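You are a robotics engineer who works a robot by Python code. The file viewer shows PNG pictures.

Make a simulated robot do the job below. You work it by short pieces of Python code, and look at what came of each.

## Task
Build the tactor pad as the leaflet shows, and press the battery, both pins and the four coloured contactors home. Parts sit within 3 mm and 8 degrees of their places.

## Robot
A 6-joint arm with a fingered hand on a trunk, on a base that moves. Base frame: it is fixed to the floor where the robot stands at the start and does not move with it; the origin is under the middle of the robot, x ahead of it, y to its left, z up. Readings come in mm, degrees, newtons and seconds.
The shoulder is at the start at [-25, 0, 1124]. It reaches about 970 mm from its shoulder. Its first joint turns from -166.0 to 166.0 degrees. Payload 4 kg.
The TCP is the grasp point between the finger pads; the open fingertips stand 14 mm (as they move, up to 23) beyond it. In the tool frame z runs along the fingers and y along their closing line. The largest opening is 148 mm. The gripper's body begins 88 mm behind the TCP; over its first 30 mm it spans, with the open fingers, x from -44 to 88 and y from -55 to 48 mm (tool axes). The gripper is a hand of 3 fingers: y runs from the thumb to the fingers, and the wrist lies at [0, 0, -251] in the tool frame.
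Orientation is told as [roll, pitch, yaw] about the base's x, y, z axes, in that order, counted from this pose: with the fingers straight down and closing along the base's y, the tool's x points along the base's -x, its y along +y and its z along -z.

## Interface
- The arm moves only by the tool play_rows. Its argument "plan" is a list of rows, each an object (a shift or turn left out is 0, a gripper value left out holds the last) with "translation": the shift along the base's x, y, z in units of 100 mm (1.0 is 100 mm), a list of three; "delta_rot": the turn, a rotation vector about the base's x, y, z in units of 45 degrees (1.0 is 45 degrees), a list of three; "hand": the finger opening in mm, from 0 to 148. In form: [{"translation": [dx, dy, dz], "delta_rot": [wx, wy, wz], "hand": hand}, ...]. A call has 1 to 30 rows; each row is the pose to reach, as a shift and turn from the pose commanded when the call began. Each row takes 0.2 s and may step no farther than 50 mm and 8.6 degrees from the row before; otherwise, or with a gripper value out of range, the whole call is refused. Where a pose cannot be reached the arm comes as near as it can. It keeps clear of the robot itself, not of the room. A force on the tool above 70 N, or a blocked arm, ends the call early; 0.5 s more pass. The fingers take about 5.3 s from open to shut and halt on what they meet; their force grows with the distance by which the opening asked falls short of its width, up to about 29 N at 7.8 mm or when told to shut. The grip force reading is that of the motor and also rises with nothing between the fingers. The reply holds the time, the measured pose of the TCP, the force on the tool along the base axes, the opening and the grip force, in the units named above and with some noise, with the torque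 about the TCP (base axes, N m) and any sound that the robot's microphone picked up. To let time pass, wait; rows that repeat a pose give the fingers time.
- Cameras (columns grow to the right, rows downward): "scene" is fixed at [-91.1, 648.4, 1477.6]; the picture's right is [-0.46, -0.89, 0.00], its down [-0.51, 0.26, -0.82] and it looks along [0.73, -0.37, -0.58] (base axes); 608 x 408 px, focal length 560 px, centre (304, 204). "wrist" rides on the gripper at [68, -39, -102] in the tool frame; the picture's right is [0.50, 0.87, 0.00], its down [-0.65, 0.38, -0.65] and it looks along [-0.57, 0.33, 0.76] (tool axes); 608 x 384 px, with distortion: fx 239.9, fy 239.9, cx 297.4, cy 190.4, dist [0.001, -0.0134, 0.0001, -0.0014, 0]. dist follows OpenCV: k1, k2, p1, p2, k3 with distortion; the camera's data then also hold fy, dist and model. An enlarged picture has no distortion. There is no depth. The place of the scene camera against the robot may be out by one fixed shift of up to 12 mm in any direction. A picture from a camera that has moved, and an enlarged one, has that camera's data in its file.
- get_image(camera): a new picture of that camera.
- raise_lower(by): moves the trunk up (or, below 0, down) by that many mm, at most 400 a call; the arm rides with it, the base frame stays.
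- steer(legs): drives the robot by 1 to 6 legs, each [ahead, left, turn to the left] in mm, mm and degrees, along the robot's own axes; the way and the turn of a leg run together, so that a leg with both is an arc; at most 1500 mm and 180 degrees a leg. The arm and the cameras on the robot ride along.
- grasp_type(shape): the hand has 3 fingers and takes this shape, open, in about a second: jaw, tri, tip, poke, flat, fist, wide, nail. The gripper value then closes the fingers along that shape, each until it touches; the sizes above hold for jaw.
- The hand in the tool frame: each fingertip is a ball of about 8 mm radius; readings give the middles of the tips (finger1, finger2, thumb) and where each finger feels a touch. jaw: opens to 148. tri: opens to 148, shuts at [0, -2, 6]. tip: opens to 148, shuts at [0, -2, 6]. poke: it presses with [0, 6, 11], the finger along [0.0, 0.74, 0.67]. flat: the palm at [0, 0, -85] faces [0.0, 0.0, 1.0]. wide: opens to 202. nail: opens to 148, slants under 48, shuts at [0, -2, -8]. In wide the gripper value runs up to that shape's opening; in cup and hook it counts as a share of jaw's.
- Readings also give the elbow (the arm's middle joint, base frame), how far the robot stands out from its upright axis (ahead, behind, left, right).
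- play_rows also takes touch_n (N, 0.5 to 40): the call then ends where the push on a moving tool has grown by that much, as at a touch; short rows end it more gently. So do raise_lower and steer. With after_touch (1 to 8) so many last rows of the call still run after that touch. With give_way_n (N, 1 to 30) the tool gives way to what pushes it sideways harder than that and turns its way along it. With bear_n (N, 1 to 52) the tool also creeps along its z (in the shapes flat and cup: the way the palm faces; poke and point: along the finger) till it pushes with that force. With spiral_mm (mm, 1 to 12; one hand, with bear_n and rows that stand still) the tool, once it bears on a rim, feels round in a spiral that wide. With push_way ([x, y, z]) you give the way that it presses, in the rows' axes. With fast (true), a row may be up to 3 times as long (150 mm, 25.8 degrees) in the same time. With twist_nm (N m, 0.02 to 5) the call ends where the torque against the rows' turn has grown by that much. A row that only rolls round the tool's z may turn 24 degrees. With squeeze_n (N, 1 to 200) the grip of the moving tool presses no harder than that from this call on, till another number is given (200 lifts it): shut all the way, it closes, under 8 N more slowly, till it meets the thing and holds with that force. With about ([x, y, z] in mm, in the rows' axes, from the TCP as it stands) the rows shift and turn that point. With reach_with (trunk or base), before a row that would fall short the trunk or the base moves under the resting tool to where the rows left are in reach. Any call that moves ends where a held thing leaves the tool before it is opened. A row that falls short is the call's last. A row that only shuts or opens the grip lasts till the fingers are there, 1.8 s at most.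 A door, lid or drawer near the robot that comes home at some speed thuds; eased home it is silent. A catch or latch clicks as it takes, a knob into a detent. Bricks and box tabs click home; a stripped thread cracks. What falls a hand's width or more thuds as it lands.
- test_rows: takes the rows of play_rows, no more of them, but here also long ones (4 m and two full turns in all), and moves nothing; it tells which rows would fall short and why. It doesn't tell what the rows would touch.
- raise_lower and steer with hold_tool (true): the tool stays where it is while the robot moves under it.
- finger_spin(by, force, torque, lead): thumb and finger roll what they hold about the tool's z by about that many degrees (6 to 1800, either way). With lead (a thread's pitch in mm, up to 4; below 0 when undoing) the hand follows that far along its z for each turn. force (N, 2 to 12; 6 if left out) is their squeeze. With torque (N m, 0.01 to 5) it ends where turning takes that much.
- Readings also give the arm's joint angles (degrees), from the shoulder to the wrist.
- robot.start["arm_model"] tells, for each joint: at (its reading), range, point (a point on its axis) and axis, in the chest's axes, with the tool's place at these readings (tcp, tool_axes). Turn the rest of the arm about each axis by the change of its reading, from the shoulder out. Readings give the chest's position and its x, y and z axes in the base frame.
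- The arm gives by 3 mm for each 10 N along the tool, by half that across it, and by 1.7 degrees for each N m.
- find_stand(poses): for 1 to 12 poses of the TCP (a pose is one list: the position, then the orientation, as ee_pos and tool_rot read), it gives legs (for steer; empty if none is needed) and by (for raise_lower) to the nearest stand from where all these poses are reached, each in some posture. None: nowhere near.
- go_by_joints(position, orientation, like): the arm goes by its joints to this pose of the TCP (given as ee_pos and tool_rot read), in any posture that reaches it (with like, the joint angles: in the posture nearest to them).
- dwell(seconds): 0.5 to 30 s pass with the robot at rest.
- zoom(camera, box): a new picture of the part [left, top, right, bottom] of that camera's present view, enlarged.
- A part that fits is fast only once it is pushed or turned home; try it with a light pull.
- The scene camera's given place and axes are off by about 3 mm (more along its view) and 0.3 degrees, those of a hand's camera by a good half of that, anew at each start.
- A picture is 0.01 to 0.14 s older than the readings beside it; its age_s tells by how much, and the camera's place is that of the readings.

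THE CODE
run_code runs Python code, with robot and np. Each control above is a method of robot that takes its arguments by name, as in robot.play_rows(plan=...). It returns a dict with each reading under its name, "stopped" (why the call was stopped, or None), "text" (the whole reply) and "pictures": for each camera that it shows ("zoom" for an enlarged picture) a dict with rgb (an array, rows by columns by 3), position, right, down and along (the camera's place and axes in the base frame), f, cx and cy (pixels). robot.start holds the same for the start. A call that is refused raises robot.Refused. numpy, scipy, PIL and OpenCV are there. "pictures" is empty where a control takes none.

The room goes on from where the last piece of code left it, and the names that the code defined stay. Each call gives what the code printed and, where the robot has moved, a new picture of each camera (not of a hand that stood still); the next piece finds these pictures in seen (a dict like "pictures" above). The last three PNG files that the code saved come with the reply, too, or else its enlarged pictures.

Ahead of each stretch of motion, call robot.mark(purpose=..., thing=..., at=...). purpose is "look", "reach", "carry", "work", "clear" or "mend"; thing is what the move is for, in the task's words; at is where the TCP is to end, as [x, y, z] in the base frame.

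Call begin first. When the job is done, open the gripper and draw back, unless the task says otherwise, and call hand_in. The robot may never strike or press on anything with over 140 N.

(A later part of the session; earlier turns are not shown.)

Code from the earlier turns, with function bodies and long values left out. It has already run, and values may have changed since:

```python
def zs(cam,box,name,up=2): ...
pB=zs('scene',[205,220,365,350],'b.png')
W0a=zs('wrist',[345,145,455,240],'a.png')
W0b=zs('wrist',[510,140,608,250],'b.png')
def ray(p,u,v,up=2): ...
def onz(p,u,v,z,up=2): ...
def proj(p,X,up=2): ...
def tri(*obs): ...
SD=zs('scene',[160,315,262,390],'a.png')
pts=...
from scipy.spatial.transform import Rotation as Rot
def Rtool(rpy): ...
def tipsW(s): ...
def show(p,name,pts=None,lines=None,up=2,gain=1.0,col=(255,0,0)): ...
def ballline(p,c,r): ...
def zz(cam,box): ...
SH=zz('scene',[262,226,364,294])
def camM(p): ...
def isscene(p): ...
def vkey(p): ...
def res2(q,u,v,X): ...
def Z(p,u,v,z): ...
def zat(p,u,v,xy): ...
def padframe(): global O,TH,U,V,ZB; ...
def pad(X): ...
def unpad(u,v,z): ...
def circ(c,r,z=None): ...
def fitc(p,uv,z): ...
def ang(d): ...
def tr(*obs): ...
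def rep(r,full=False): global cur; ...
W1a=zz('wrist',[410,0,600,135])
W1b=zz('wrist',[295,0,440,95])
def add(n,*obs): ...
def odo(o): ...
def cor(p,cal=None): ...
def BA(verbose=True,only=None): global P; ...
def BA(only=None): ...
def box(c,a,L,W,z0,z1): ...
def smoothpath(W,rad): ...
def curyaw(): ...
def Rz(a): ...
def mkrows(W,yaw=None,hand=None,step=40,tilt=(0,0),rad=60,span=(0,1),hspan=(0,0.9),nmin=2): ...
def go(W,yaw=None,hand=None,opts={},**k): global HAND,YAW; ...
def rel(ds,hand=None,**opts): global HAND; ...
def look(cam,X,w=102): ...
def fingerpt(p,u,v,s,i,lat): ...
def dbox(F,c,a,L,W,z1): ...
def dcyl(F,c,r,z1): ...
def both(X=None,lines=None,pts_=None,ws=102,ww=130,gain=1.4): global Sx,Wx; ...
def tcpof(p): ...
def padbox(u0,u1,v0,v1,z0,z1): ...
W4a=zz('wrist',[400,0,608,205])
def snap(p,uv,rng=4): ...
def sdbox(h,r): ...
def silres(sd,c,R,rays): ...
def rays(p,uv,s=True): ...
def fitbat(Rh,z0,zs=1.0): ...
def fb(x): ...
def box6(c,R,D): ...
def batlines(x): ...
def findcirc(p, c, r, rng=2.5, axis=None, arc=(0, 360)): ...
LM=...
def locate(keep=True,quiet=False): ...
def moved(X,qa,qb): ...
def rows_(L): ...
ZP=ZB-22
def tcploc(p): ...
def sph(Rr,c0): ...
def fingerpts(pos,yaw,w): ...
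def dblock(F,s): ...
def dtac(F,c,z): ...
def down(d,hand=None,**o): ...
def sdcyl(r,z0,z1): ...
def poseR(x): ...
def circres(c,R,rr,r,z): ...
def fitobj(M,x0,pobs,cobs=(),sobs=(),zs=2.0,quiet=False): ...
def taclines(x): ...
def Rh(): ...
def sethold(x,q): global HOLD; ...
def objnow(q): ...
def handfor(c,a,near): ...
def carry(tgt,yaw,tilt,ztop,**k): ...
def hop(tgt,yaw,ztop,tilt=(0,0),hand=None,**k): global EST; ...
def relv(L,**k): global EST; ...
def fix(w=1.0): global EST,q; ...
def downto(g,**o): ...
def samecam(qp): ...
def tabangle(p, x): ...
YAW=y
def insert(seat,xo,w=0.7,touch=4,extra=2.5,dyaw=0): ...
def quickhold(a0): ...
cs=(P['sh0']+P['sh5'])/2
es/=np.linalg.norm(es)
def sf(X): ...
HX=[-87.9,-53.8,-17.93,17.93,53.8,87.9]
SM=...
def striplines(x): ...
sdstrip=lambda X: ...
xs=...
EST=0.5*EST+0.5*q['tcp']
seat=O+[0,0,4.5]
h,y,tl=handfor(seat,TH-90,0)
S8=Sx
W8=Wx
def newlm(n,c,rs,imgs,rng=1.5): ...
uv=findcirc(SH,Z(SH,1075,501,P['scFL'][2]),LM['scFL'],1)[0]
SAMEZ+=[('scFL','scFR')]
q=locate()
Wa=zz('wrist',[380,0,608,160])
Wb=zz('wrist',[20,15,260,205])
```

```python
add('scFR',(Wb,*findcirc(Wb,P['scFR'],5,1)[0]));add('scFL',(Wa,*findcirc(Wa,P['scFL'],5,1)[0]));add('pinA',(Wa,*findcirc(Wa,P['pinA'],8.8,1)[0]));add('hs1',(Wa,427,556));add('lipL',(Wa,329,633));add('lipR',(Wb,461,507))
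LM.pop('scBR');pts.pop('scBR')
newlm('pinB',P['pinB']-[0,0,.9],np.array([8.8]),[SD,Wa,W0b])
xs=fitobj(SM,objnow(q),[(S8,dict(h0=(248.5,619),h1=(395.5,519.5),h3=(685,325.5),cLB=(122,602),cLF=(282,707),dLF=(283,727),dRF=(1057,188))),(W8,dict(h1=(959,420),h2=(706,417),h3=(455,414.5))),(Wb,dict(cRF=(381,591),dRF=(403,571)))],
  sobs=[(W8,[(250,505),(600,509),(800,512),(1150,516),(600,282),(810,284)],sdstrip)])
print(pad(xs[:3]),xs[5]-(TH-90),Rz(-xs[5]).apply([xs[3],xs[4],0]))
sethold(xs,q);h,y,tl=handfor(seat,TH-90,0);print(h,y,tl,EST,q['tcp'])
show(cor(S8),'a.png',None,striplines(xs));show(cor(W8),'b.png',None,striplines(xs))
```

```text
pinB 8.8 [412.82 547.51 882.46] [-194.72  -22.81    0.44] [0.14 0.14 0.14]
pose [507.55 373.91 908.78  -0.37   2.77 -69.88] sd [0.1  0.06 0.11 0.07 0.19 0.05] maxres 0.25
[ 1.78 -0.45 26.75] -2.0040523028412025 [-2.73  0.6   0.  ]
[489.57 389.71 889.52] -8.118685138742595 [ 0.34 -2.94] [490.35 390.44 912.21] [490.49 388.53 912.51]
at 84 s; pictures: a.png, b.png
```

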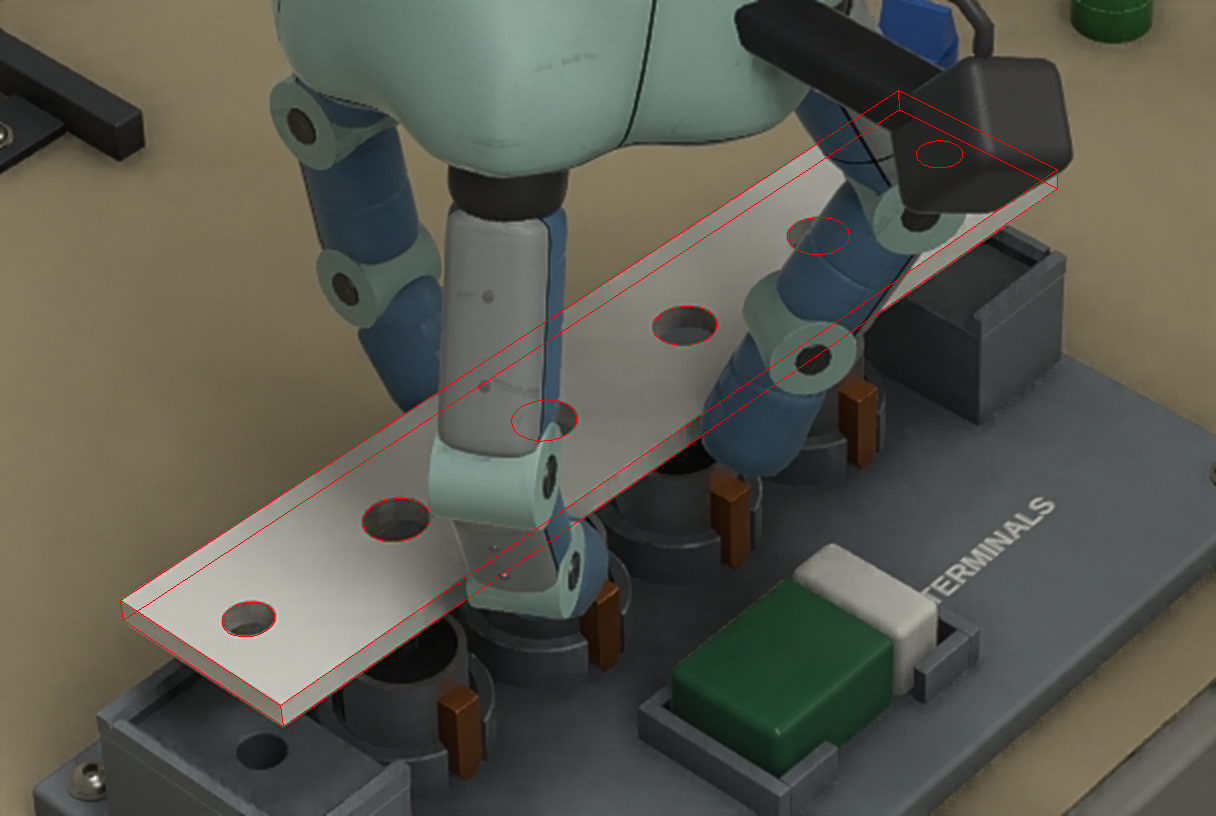

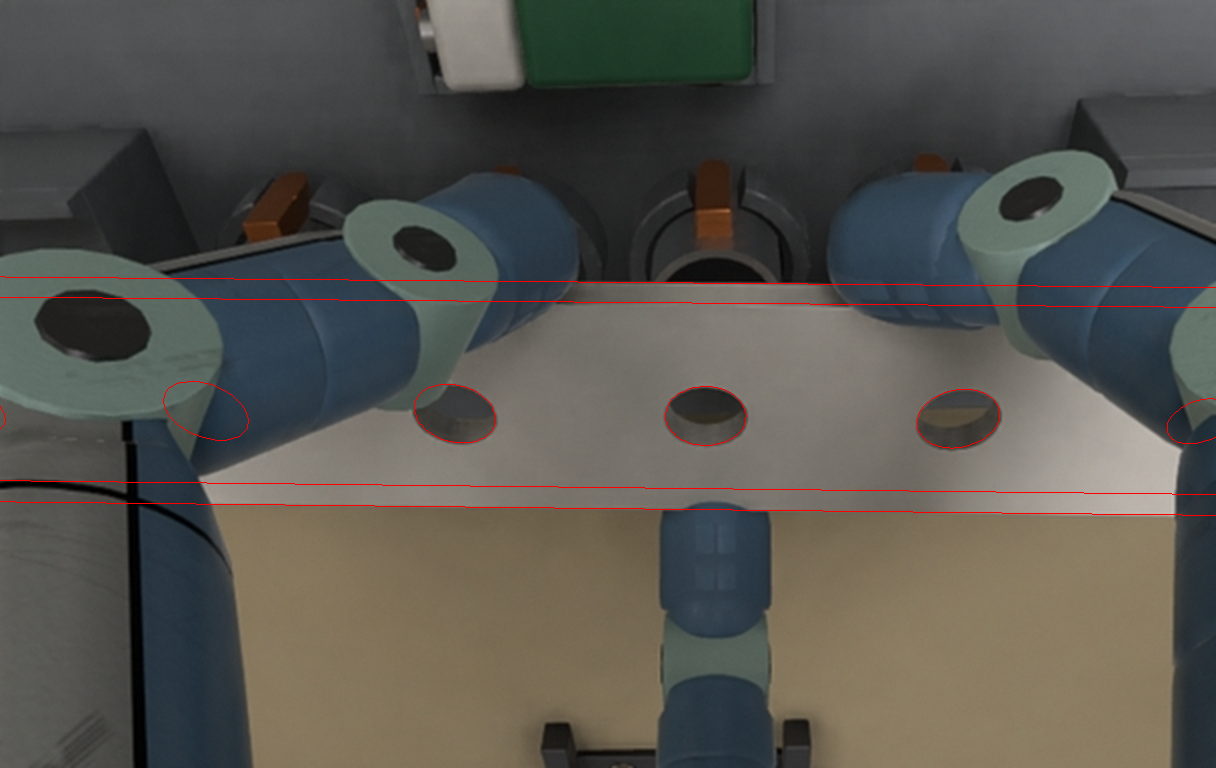

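```python
def adjust(tgt,y,tl,fr,**o):
    global EST,YAW
    rv=np.degrees((Rot.from_rotvec(np.radians([*tl,0]))*Rz(y)*Rh().inv()).as_rotvec());d=tgt-EST
    rows=[dict(translation=[float(d[0]*a/100),float(d[1]*a/100),float(d[2]*b/100)],delta_rot=[float(v*a/45) for v in rv]) for a,b in fr]
    r=robot.play_rows(plan=rows,**o);rep(r);EST=np.array(tgt,float);YAW=y;return r
EST=0.5*EST+0.5*q['tcp']
adjust(h+[0,0,7.5],y,tl,[(.5,.12),(1,.3),(1,.55),(1,.8),(1,1)],touch_n=3)
fix(1.0);xo=objnow(q);print(pad(xo[:3]),xo[3:])
both(seat+[0,0,8],lines=striplines(xo),ww=300,ws=140)
Wb=zz('wrist',[20,15,260,205]);show(cor(Wb),'c.png',[P['lipR']],striplines(xo),gain=1.3)
```

```text
time: 85.9 | ee_pos: [488.6, 391.4, 896.4] | tool_rot: [1.2, -2.9, -8.2] | force: [0.2, -0.1, -0.8] | ft_torque: [0.02, -0.01, -0.02] | grip_width: 48.5 | finger_force: 6.8 | fingertips: [[22.9, 9.7, 4.7], [-32.4, 17.9, 5.6], [-0.9, -29.2, 4.6]] | touch: [[17.8, 12.6, 3.7], [-26.7, 14.5, 5.7], [-5.2, -26.1, 5.7]] | joints allow a turn about the tool's z of: [190.0, -150.0]
locate [('scFL', 0.05), ('scFR', 0.03)]
n 2 dv [-0.07  0.13  0.71 -0.02 -0.04  0.01] tcp [489.63 390.55 897.2 ] ee [488.6, 391.4, 896.4]
actual-commanded [0.06 0.84 0.18]
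[-0.76  0.37 12.11] [  0.44  -0.1  -67.9 ]
at 86 s; pictures: scene, wrist, a.png, b.png, c.png
```

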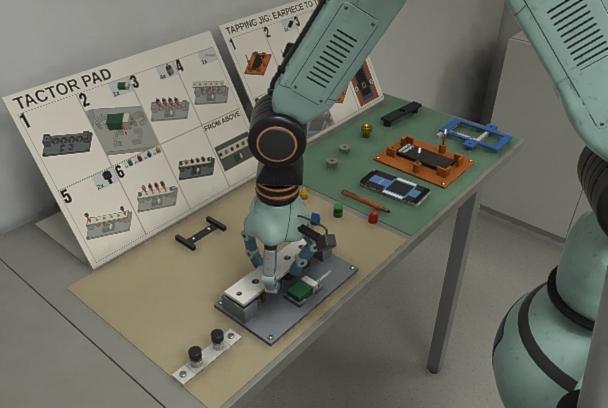

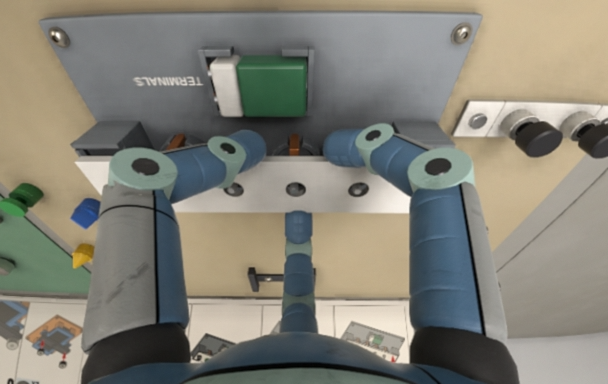

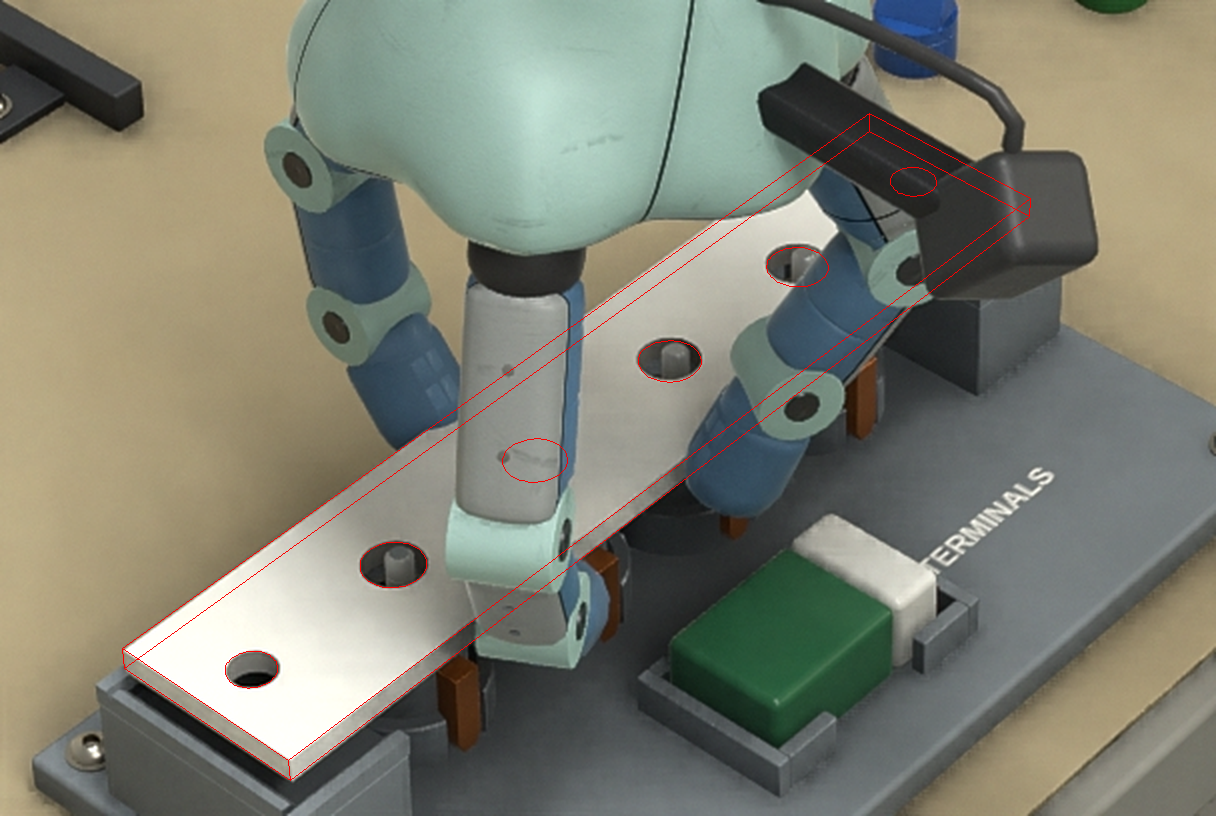

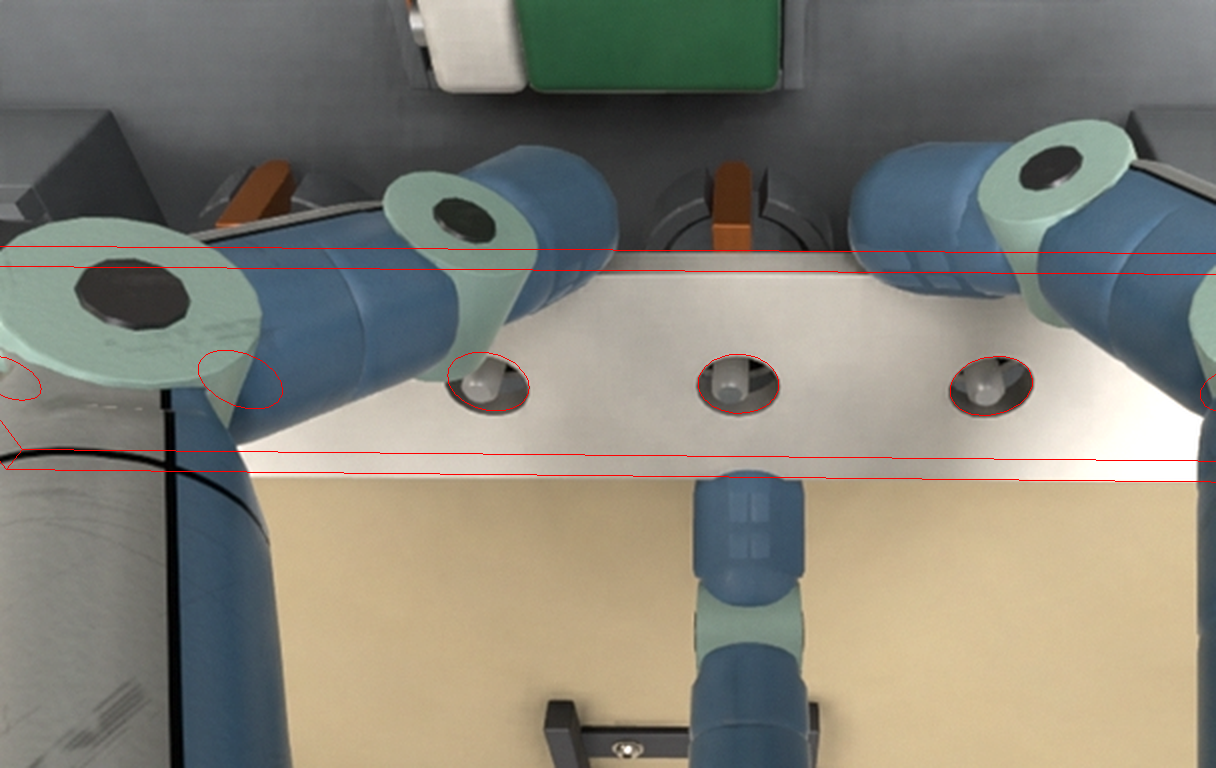

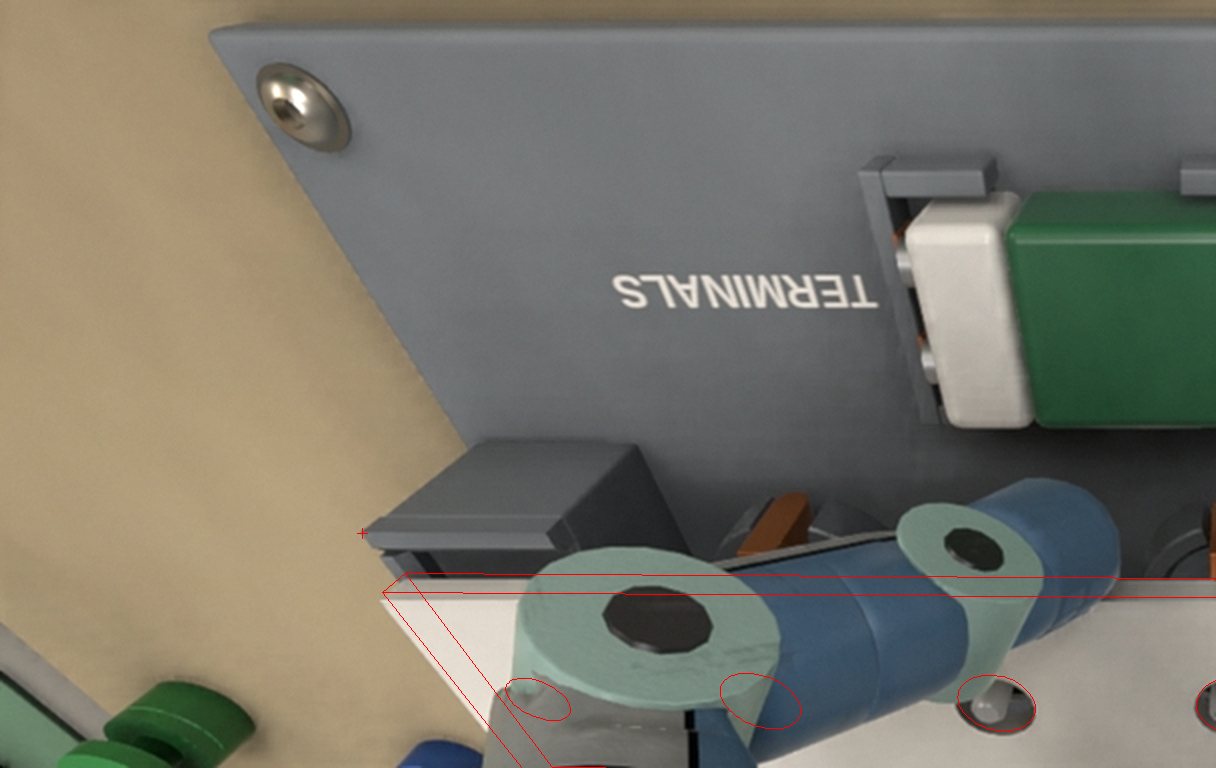

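```python
Rs=poseR(xo)
def hc(p,i): return findcirc(p,xo[:3]+Rs.apply(SM['h%d'%i]),4.4 if i in(0,5) else 5.75,1.5)[0]
xs=fitobj(SM,xo,[(Sx,dict(h0=hc(Sx,0),h1=hc(Sx,1),h3=hc(Sx,3))),(Wx,dict(h1=hc(Wx,1),h2=hc(Wx,2),h3=hc(Wx,3))),(Wb,dict(cRF=(380,600),dRF=(402,579)))],
  sobs=[(Wx,[(270,477),(600,478),(850,480),(1150,481),(630,252),(840,253)],sdstrip),(Sx,[(170,617),(380,465),(330,748)],sdstrip)])
print(pad(xs[:3]),xs[5]-(TH-90),Rz(-xs[5]).apply([xs[3],xs[4],0]))
sethold(xs,q);h,y,tl=handfor(seat,TH-90,0);print(h,y,tl,EST)
tl0=np.degrees((Rh()*Rz(-curyaw())).as_rotvec())[:2]
assert np.linalg.norm((h-EST)[:2])<2
adjust(h+[0,0,-1.5],y,tl0,[(.8,.12),(.8,.35),(.8,.58),(.8,.8),(.8,1)],touch_n=3)
fix(1.0);xo=objnow(q);print(pad(xo[:3]),xo[3:])
xseat=np.r_[seat,0,0,TH-90]
both(seat+[0,0,4],lines=striplines(xseat),ww=300,ws=140)
Wb=zz('wrist',[20,15,260,205]);show(cor(Wb),'c.png',[P['lipR']],striplines(xseat),gain=1.3)
```

```text
pose [507.51 376.49 894.52   0.19  -0.16 -67.7 ] sd [0.11 0.06 0.11 0.09 0.25 0.06] maxres 0.17
[-0.63  0.5  12.49] 0.1734469480866352 [0.22 0.11 0.  ]
[489.45 389.84 889.21] -8.363226393272141 [ 0.58 -2.88] [489.63 390.55 897.2 ]
time: 87.8 | ee_pos: [487.6, 390.6, 889.3] | tool_rot: [1.2, -2.9, -8.2] | force: [0.4, -0.4, 1.0] | ft_torque: [-0.02, 0.0, -0.01] | grip_width: 48.7 | finger_force: 6.4 | fingertips: [[22.9, 9.7, 4.7], [-32.4, 17.9, 5.6], [0.0, -28.6, 5.1]] | touch: [[17.3, 13.2, 4.2], [-27.4, 15.1, 5.9], [-4.4, -25.4, 5.0]] | joints allow a turn about the tool's z of: [190.0, -150.0] | stopped in row 5: the force on the tool changed by as much as was asked; the commanded pose now lies on the row's line, as far along as the tool got
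locate [('scFL', 0.09), ('scFR', 0.07)]
n 2 dv [-0.11 -0.61  0.61 -0.01 -0.06  0.06] tcp [489.03 390.11 889.71] ee [487.6, 390.6, 889.3]
actual-commanded [-0.43  0.27  2.  ]
[-0.45 -0.22  5.  ] [  0.19  -0.16 -67.7 ]
at 88 s; pictures: scene, wrist, a.png, b.png, c.png
```

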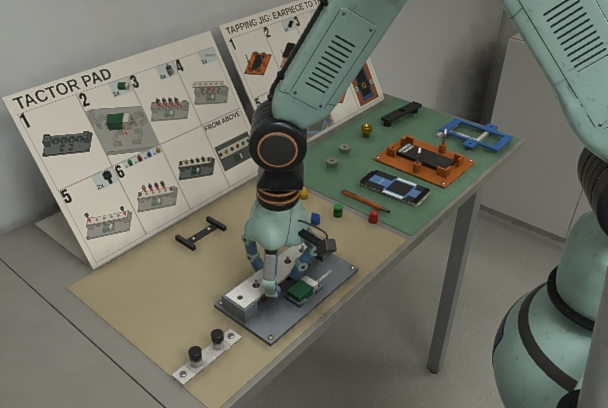

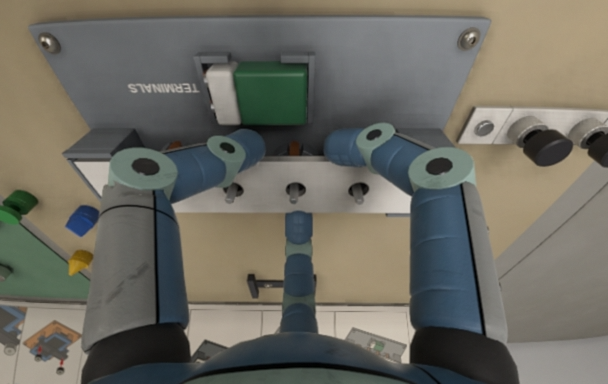

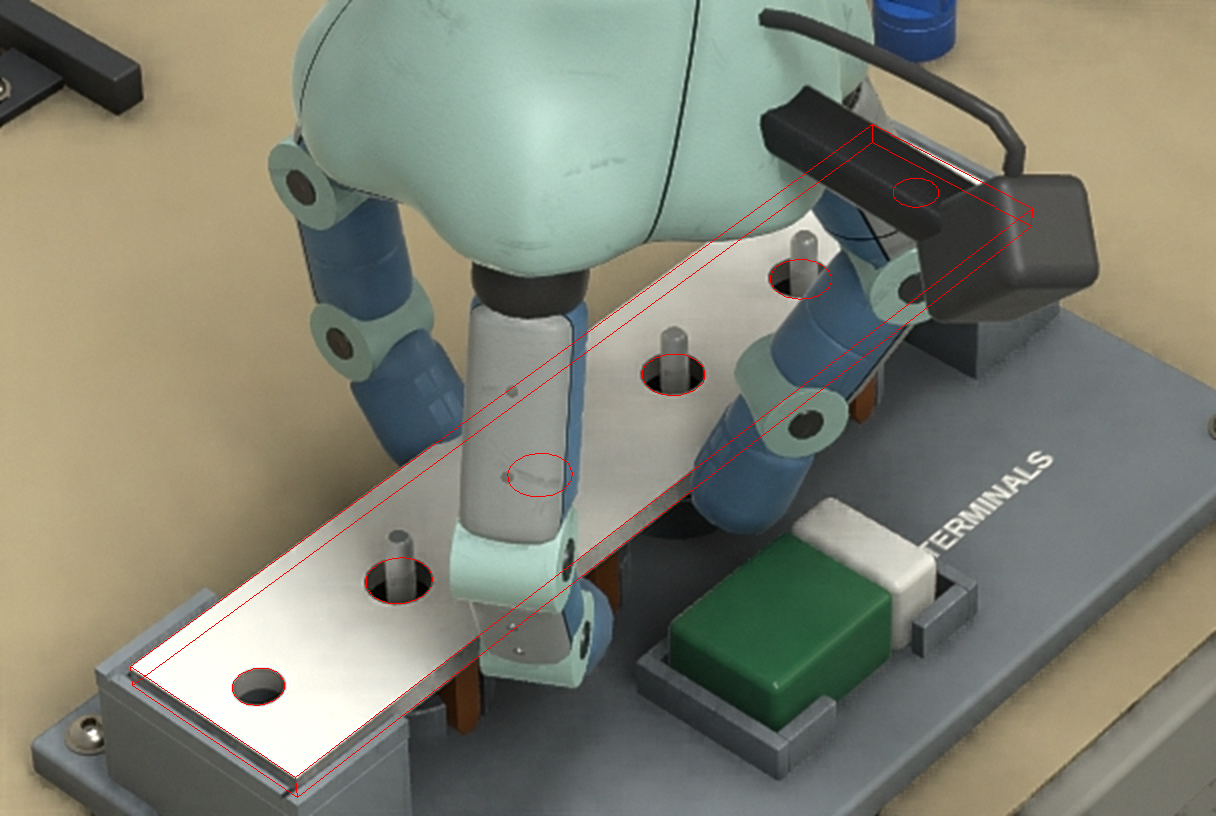

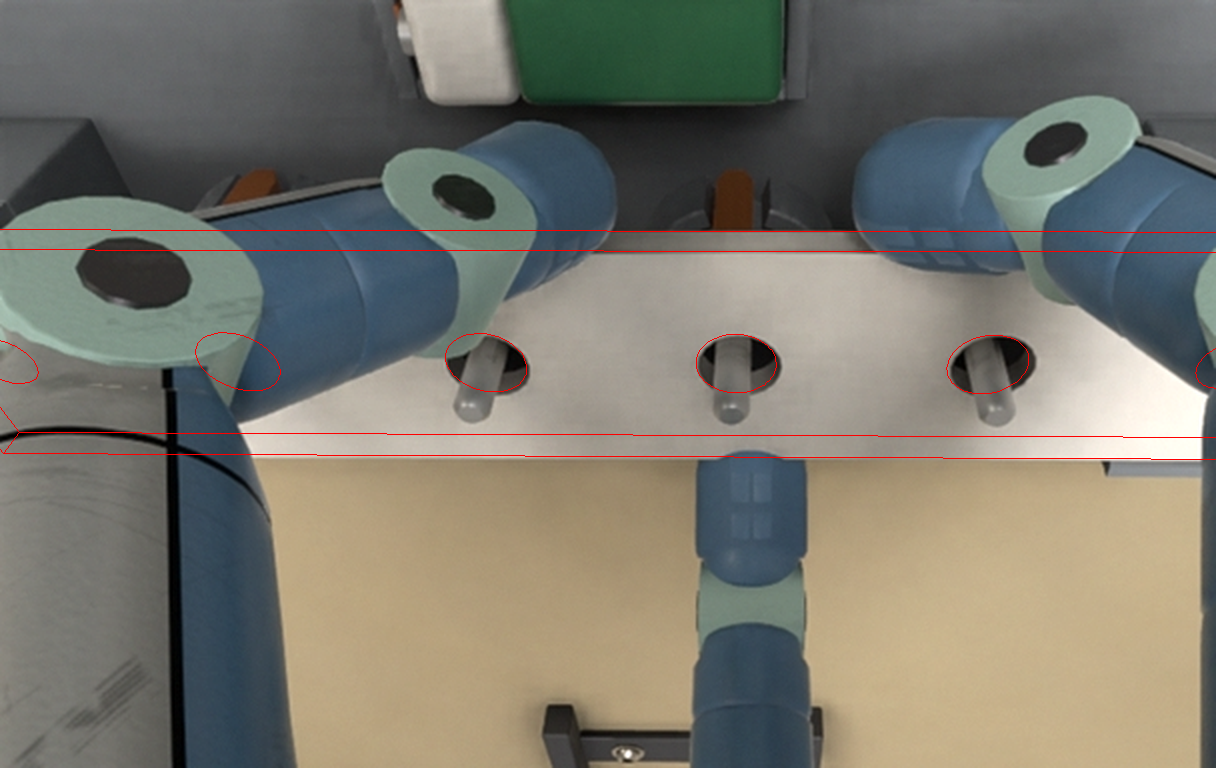

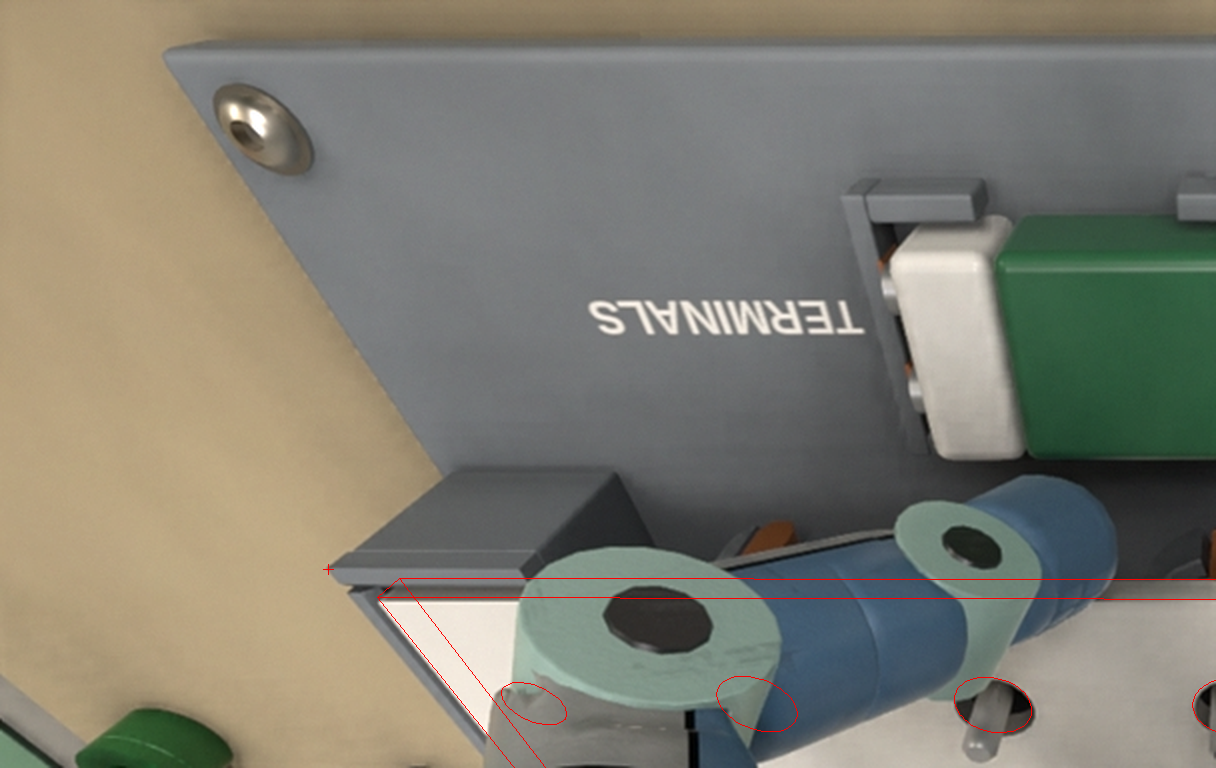

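```python
pB_=P['pinB']+[0,0,.9];pA_=P['pinA']+[0,0,.9]
for zz_ in (10,11,12,13): print(zz_,fitc(SD,[(385,487),(410,499),(440,500),(475,491),(503,470)],pB_[2]-zz_),pB_)
robot.mark(purpose='clear',thing='cover strip',at=(EST+[0,0,40]).tolist())
relv([0.3*V,1.2*V,1.8*V],hand=62)
gP=pB_+[0,0,2.3]
robot.mark(purpose='reach',thing='pin',at=gP.tolist())
hop(gP+[0,0,20],-20,942,hand=31,hspan=(0.35,0.95),span=(0.3,0.92),rad=24,step=30)
fix(0.4)
both(pB_,lines=[circ(P['pinB'],8.8)],ww=160,ws=80)
p=look('scene',O,125);show(cor(p),'c.png',None,striplines(xseat),gain=1.2);ST=p
```

```text
10 (array([412.47, 547.17, 873.36]), 9.42) [412.82 547.51 883.36]
11 (array([413.31, 547.  , 872.36]), 9.43) [412.82 547.51 883.36]
12 (array([414.16, 546.83, 871.36]), 9.45) [412.82 547.51 883.36]
13 (array([415.  , 546.65, 870.36]), 9.46) [412.82 547.51 883.36]
time: 89.5 | ee_pos: [490.1, 391.7, 889.1] | tool_rot: [0.9, -2.9, -8.3] | force: [1.0, 2.4, 1.5] | ft_torque: [-0.06, -0.01, 0.1] | grip_width: 60.7 | finger_force: 0.0 | fingertips: [[33.8, 18.6, 6.2], [-33.8, 20.5, 5.6], [0.5, -39.0, 6.6]] | touch: [-, -, [4.2, -43.4, 10.8]] | joints allow a turn about the tool's z of: [190.0, -150.0]
12 rows; err [ 0.67 -0.72 -1.16]
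time: 92.4 | ee_pos: [412.9, 547.7, 903.9] | tool_rot: [0.2, 0.3, -19.6] | force: [0.1, -0.1, 0.7] | ft_torque: [0.01, 0.02, -0.02] | grip_width: 31.7 | finger_force: 0.0 | fingertips: [[20.0, 11.5, 6.2], [-20.6, 10.7, 6.1], [-0.2, -23.2, 6.1]] | joints allow a turn about the tool's z of: [170.0, -170.0]
locate [('scFL', 0.07), ('pinB', 0.1)]
n 2 dv [-1.4   0.26  0.92 -0.01 -0.04  0.03] tcp [413.29 546.72 904.67] ee [412.9, 547.7, 903.9]
actual-commanded [ 0.47 -0.79 -1.  ]
at 92 s; pictures: scene, wrist, a.png, b.png, c.png
```

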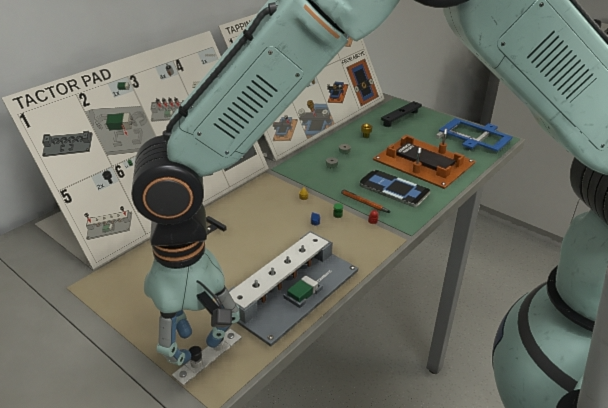

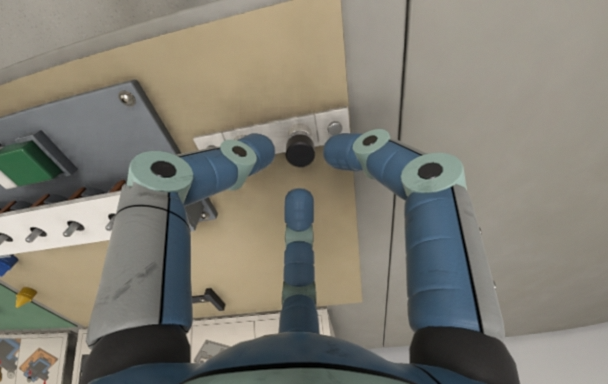

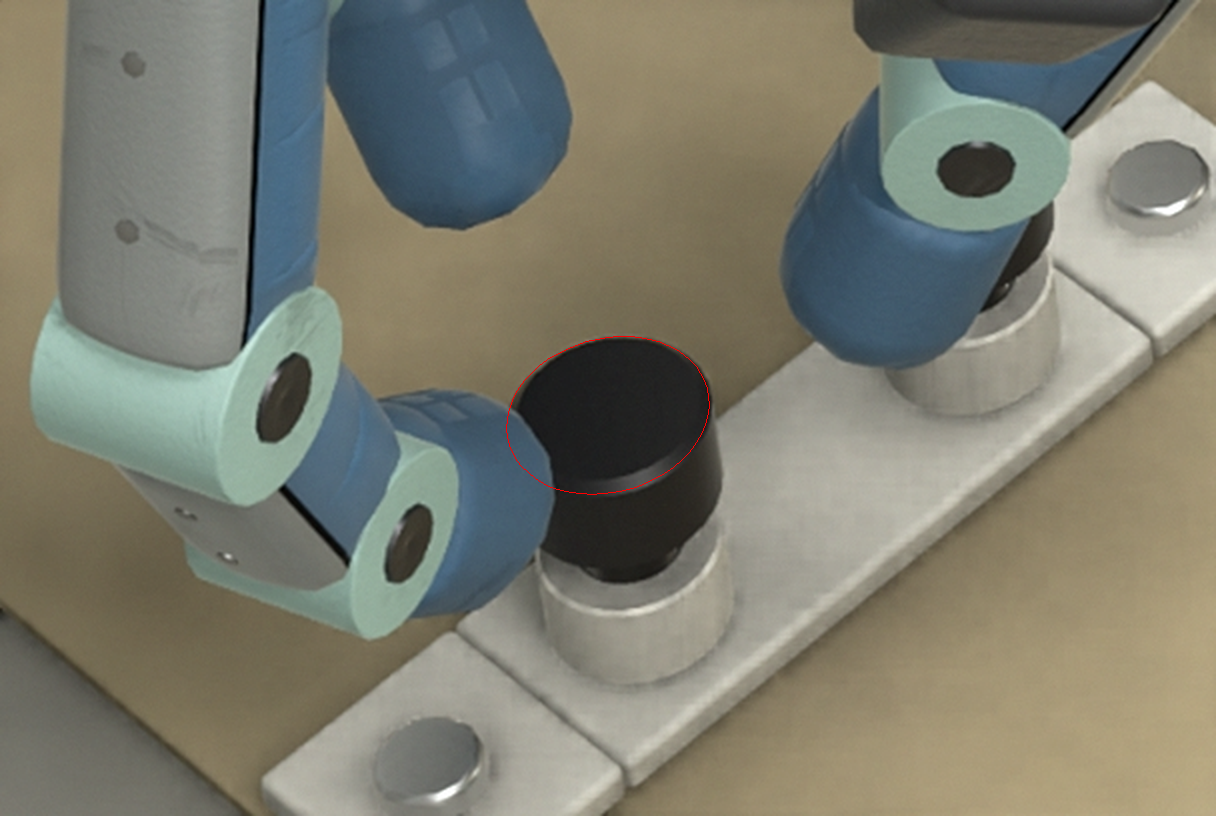

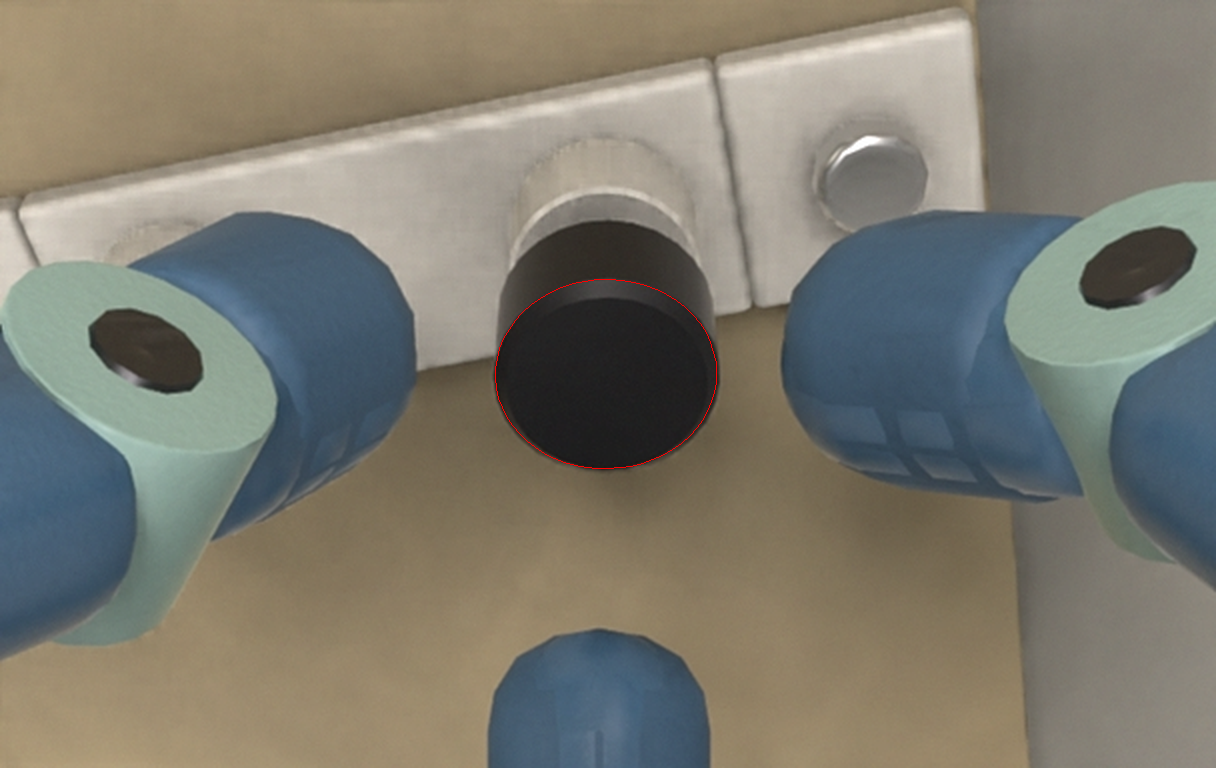

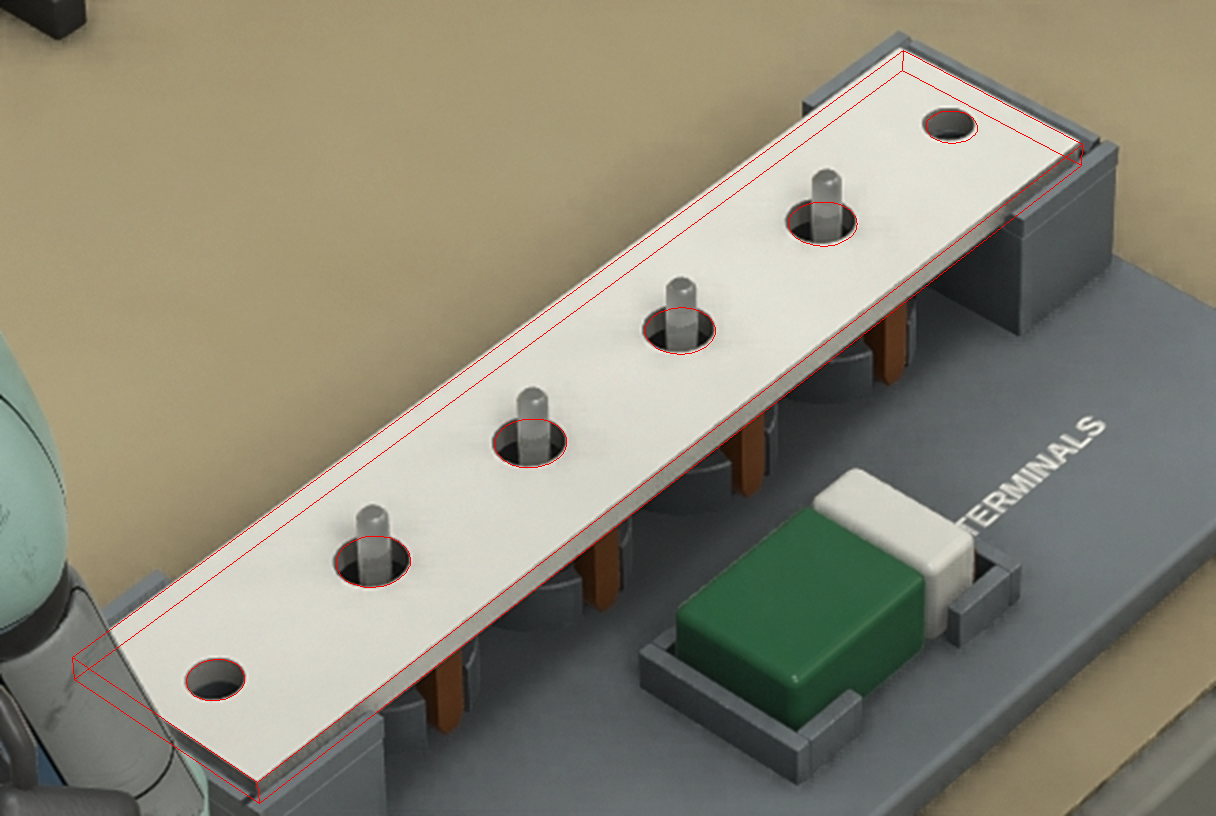

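```python
for n in ('holeL','holeR'): LM.pop(n)
ZS=ZB+4.6
for i in (0,5):
    c=unpad(HX[i],0,4.6);uv=findcirc(ST,c,4.4,1)[0];P['pl%d'%i]=Z(ST,*uv,ZS);LM['pl%d'%i]=4.4;print(pad(P['pl%d'%i]))
downto(gP);fix(1.0);print(q['tcp']-gP)
d=gP-q['tcp']
r=relv([d*0.8]*2 if np.linalg.norm(d)>0.8 else [[0,0,0]],hand=8,squeeze_n=18)
LM.pop('pinB');fix(1.0)
both(pB_-[0,0,8],lines=[circ(P['pinB'],8.8)],ww=130,ws=70)
```

```text
[-87.84   0.29   4.6 ]
[88.    0.98  4.6 ]
time: 93.4 | ee_pos: [412.7, 547.6, 886.9] | tool_rot: [0.2, 0.3, -19.6] | force: [0.1, 0.0, 0.9] | ft_torque: [-0.01, -0.03, 0.03] | grip_width: 31.7 | finger_force: 0.1 | fingertips: [[20.0, 11.5, 6.2], [-20.6, 10.7, 6.1], [-0.2, -23.2, 6.1]] | joints allow a turn about the tool's z of: [170.0, -170.0]
locate [('scFL', 0.08), ('pinB', 0.09)]
n 2 dv [-0.66  0.15 -1.29 -0.01 -0.06  0.03] tcp [413.36 546.45 888.45] ee [412.7, 547.6, 886.9]
actual-commanded [ 0.54 -1.06  2.79]
[ 0.54 -1.06  2.79]
time: 94.3 | ee_pos: [411.4, 549.5, 884.8] | tool_rot: [0.2, 0.3, -19.6] | force: [-0.6, -0.9, -0.3] | ft_torque: [-0.01, -0.04, 0.0] | grip_width: 16.9 | finger_force: 17.9 | fingertips: [[11.8, 6.6, 4.0], [-11.8, 7.2, 5.3], [0.1, -13.8, 5.8]] | touch: [[8.2, 4.4, 3.7], [-8.0, 3.8, 4.9], [0.4, -9.1, 4.8]] | joints allow a turn about the tool's z of: [170.0, -170.0]
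locate [('scFL', 0.04)]
n 1 dv [-0.66  0.28 -1.3  -0.01 -0.03 -0.02] tcp [412.67 548.6  885.18] ee [411.4, 549.5, 884.8]
actual-commanded [-0.26  1.3  -1.04]
at 94 s; pictures: scene, wrist, a.png, b.png
```

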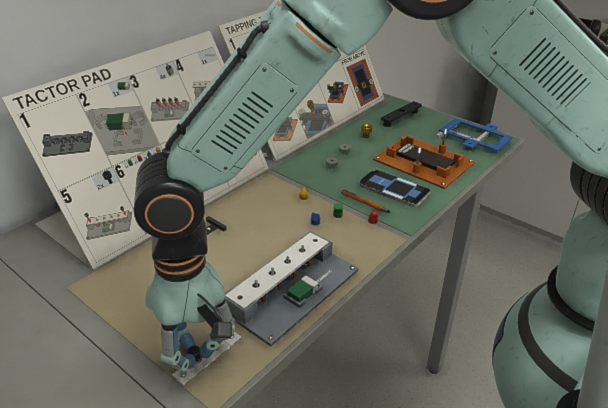

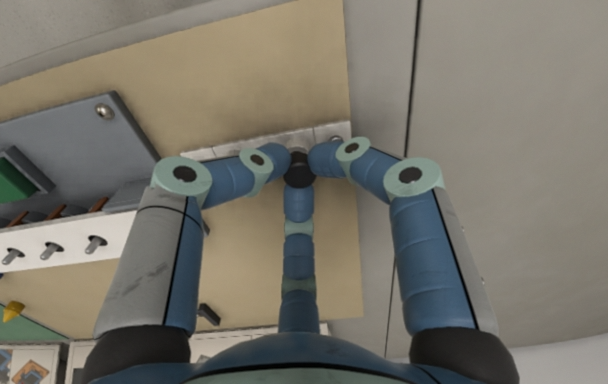

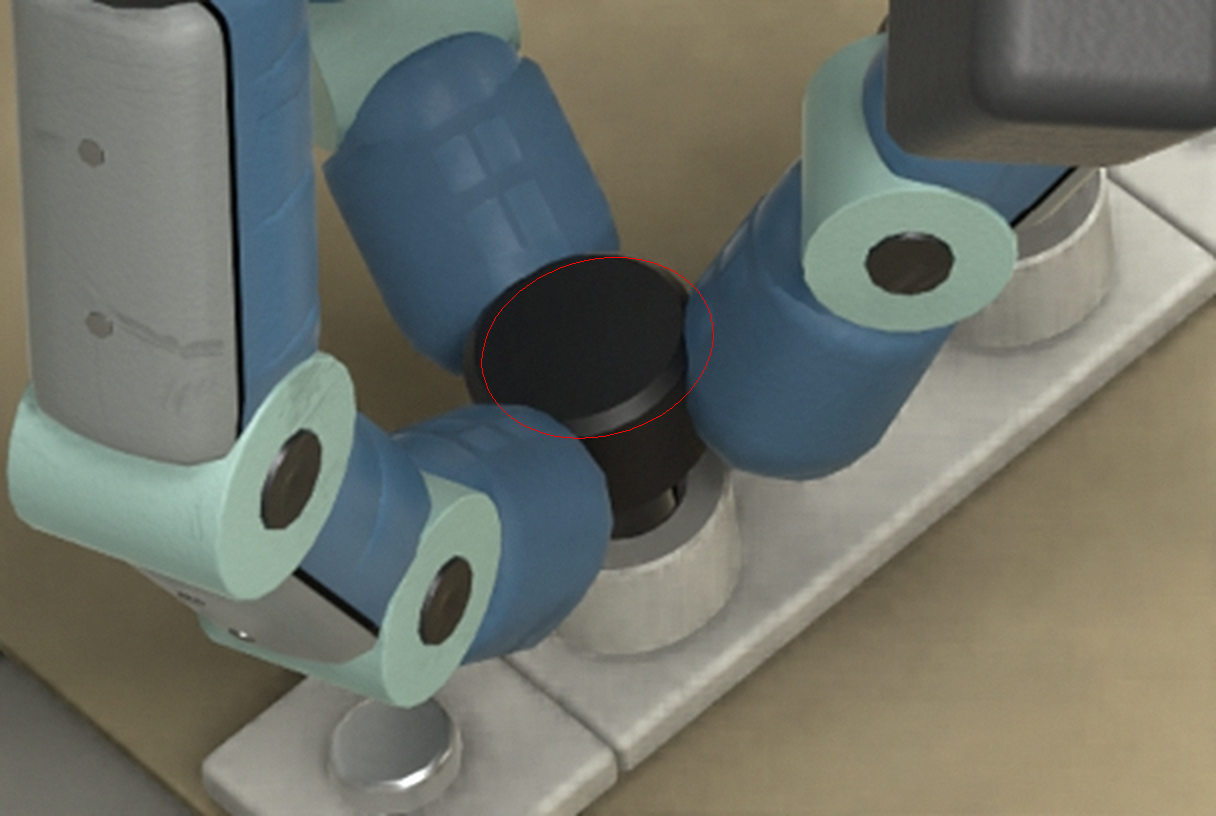

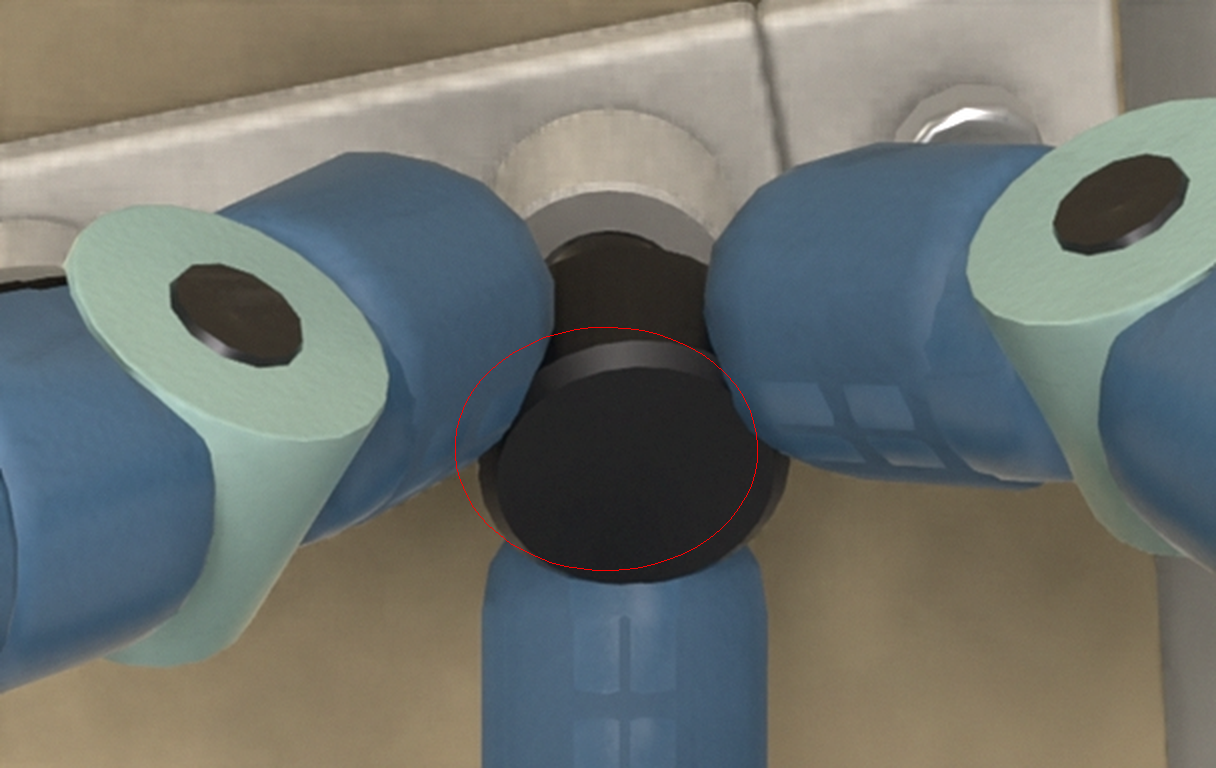

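```python
EST=EST-0.5*np.array([-0.26,1.3,-1.04])
seat=np.r_[(P['holeL'][:2]+P['pl0'][:2])/2,ZS+11]
h=seat+[0,0,1.5]
robot.mark(purpose='carry',thing='pin',at=h.tolist())
hop(h+[0,0,25],-10,942,step=20,rad=22,span=(0.35,0.92))
fix(0.5)
both(seat+[0,0,5],lines=[circ(np.r_[seat[:2],ZS],4.4)],ww=130,ws=60,gain=1.6)
```

```text
12 rows; err [ 1.28  1.04 -1.63]
time: 97.0 | ee_pos: [474.2, 459.8, 921.6] | tool_rot: [-0.3, -0.5, -10.5] | force: [-0.7, -0.5, 0.3] | ft_torque: [-0.02, -0.02, -0.01] | grip_width: 16.7 | finger_force: 18.2 | fingertips: [[11.8, 6.6, 4.0], [-11.8, 7.2, 5.3], [0.7, -13.2, 5.4]] | touch: [[7.5, 4.0, 4.1], [-8.3, 5.0, 4.5], [0.0, -8.2, 5.3]] | joints allow a turn about the tool's z of: [190.0, -150.0]
locate [('pinA', 0.14), ('pl0', 0.24), ('pl5', 0.02)]
n 3 dv [ 0.09  0.17 -1.21 -0.    0.   -0.01] tcp [474.5  458.1  922.93] ee [474.2, 459.8, 921.6]
actual-commanded [ 0.18  0.9  -1.2 ]
at 97 s; pictures: scene, wrist, a.png, b.png
```

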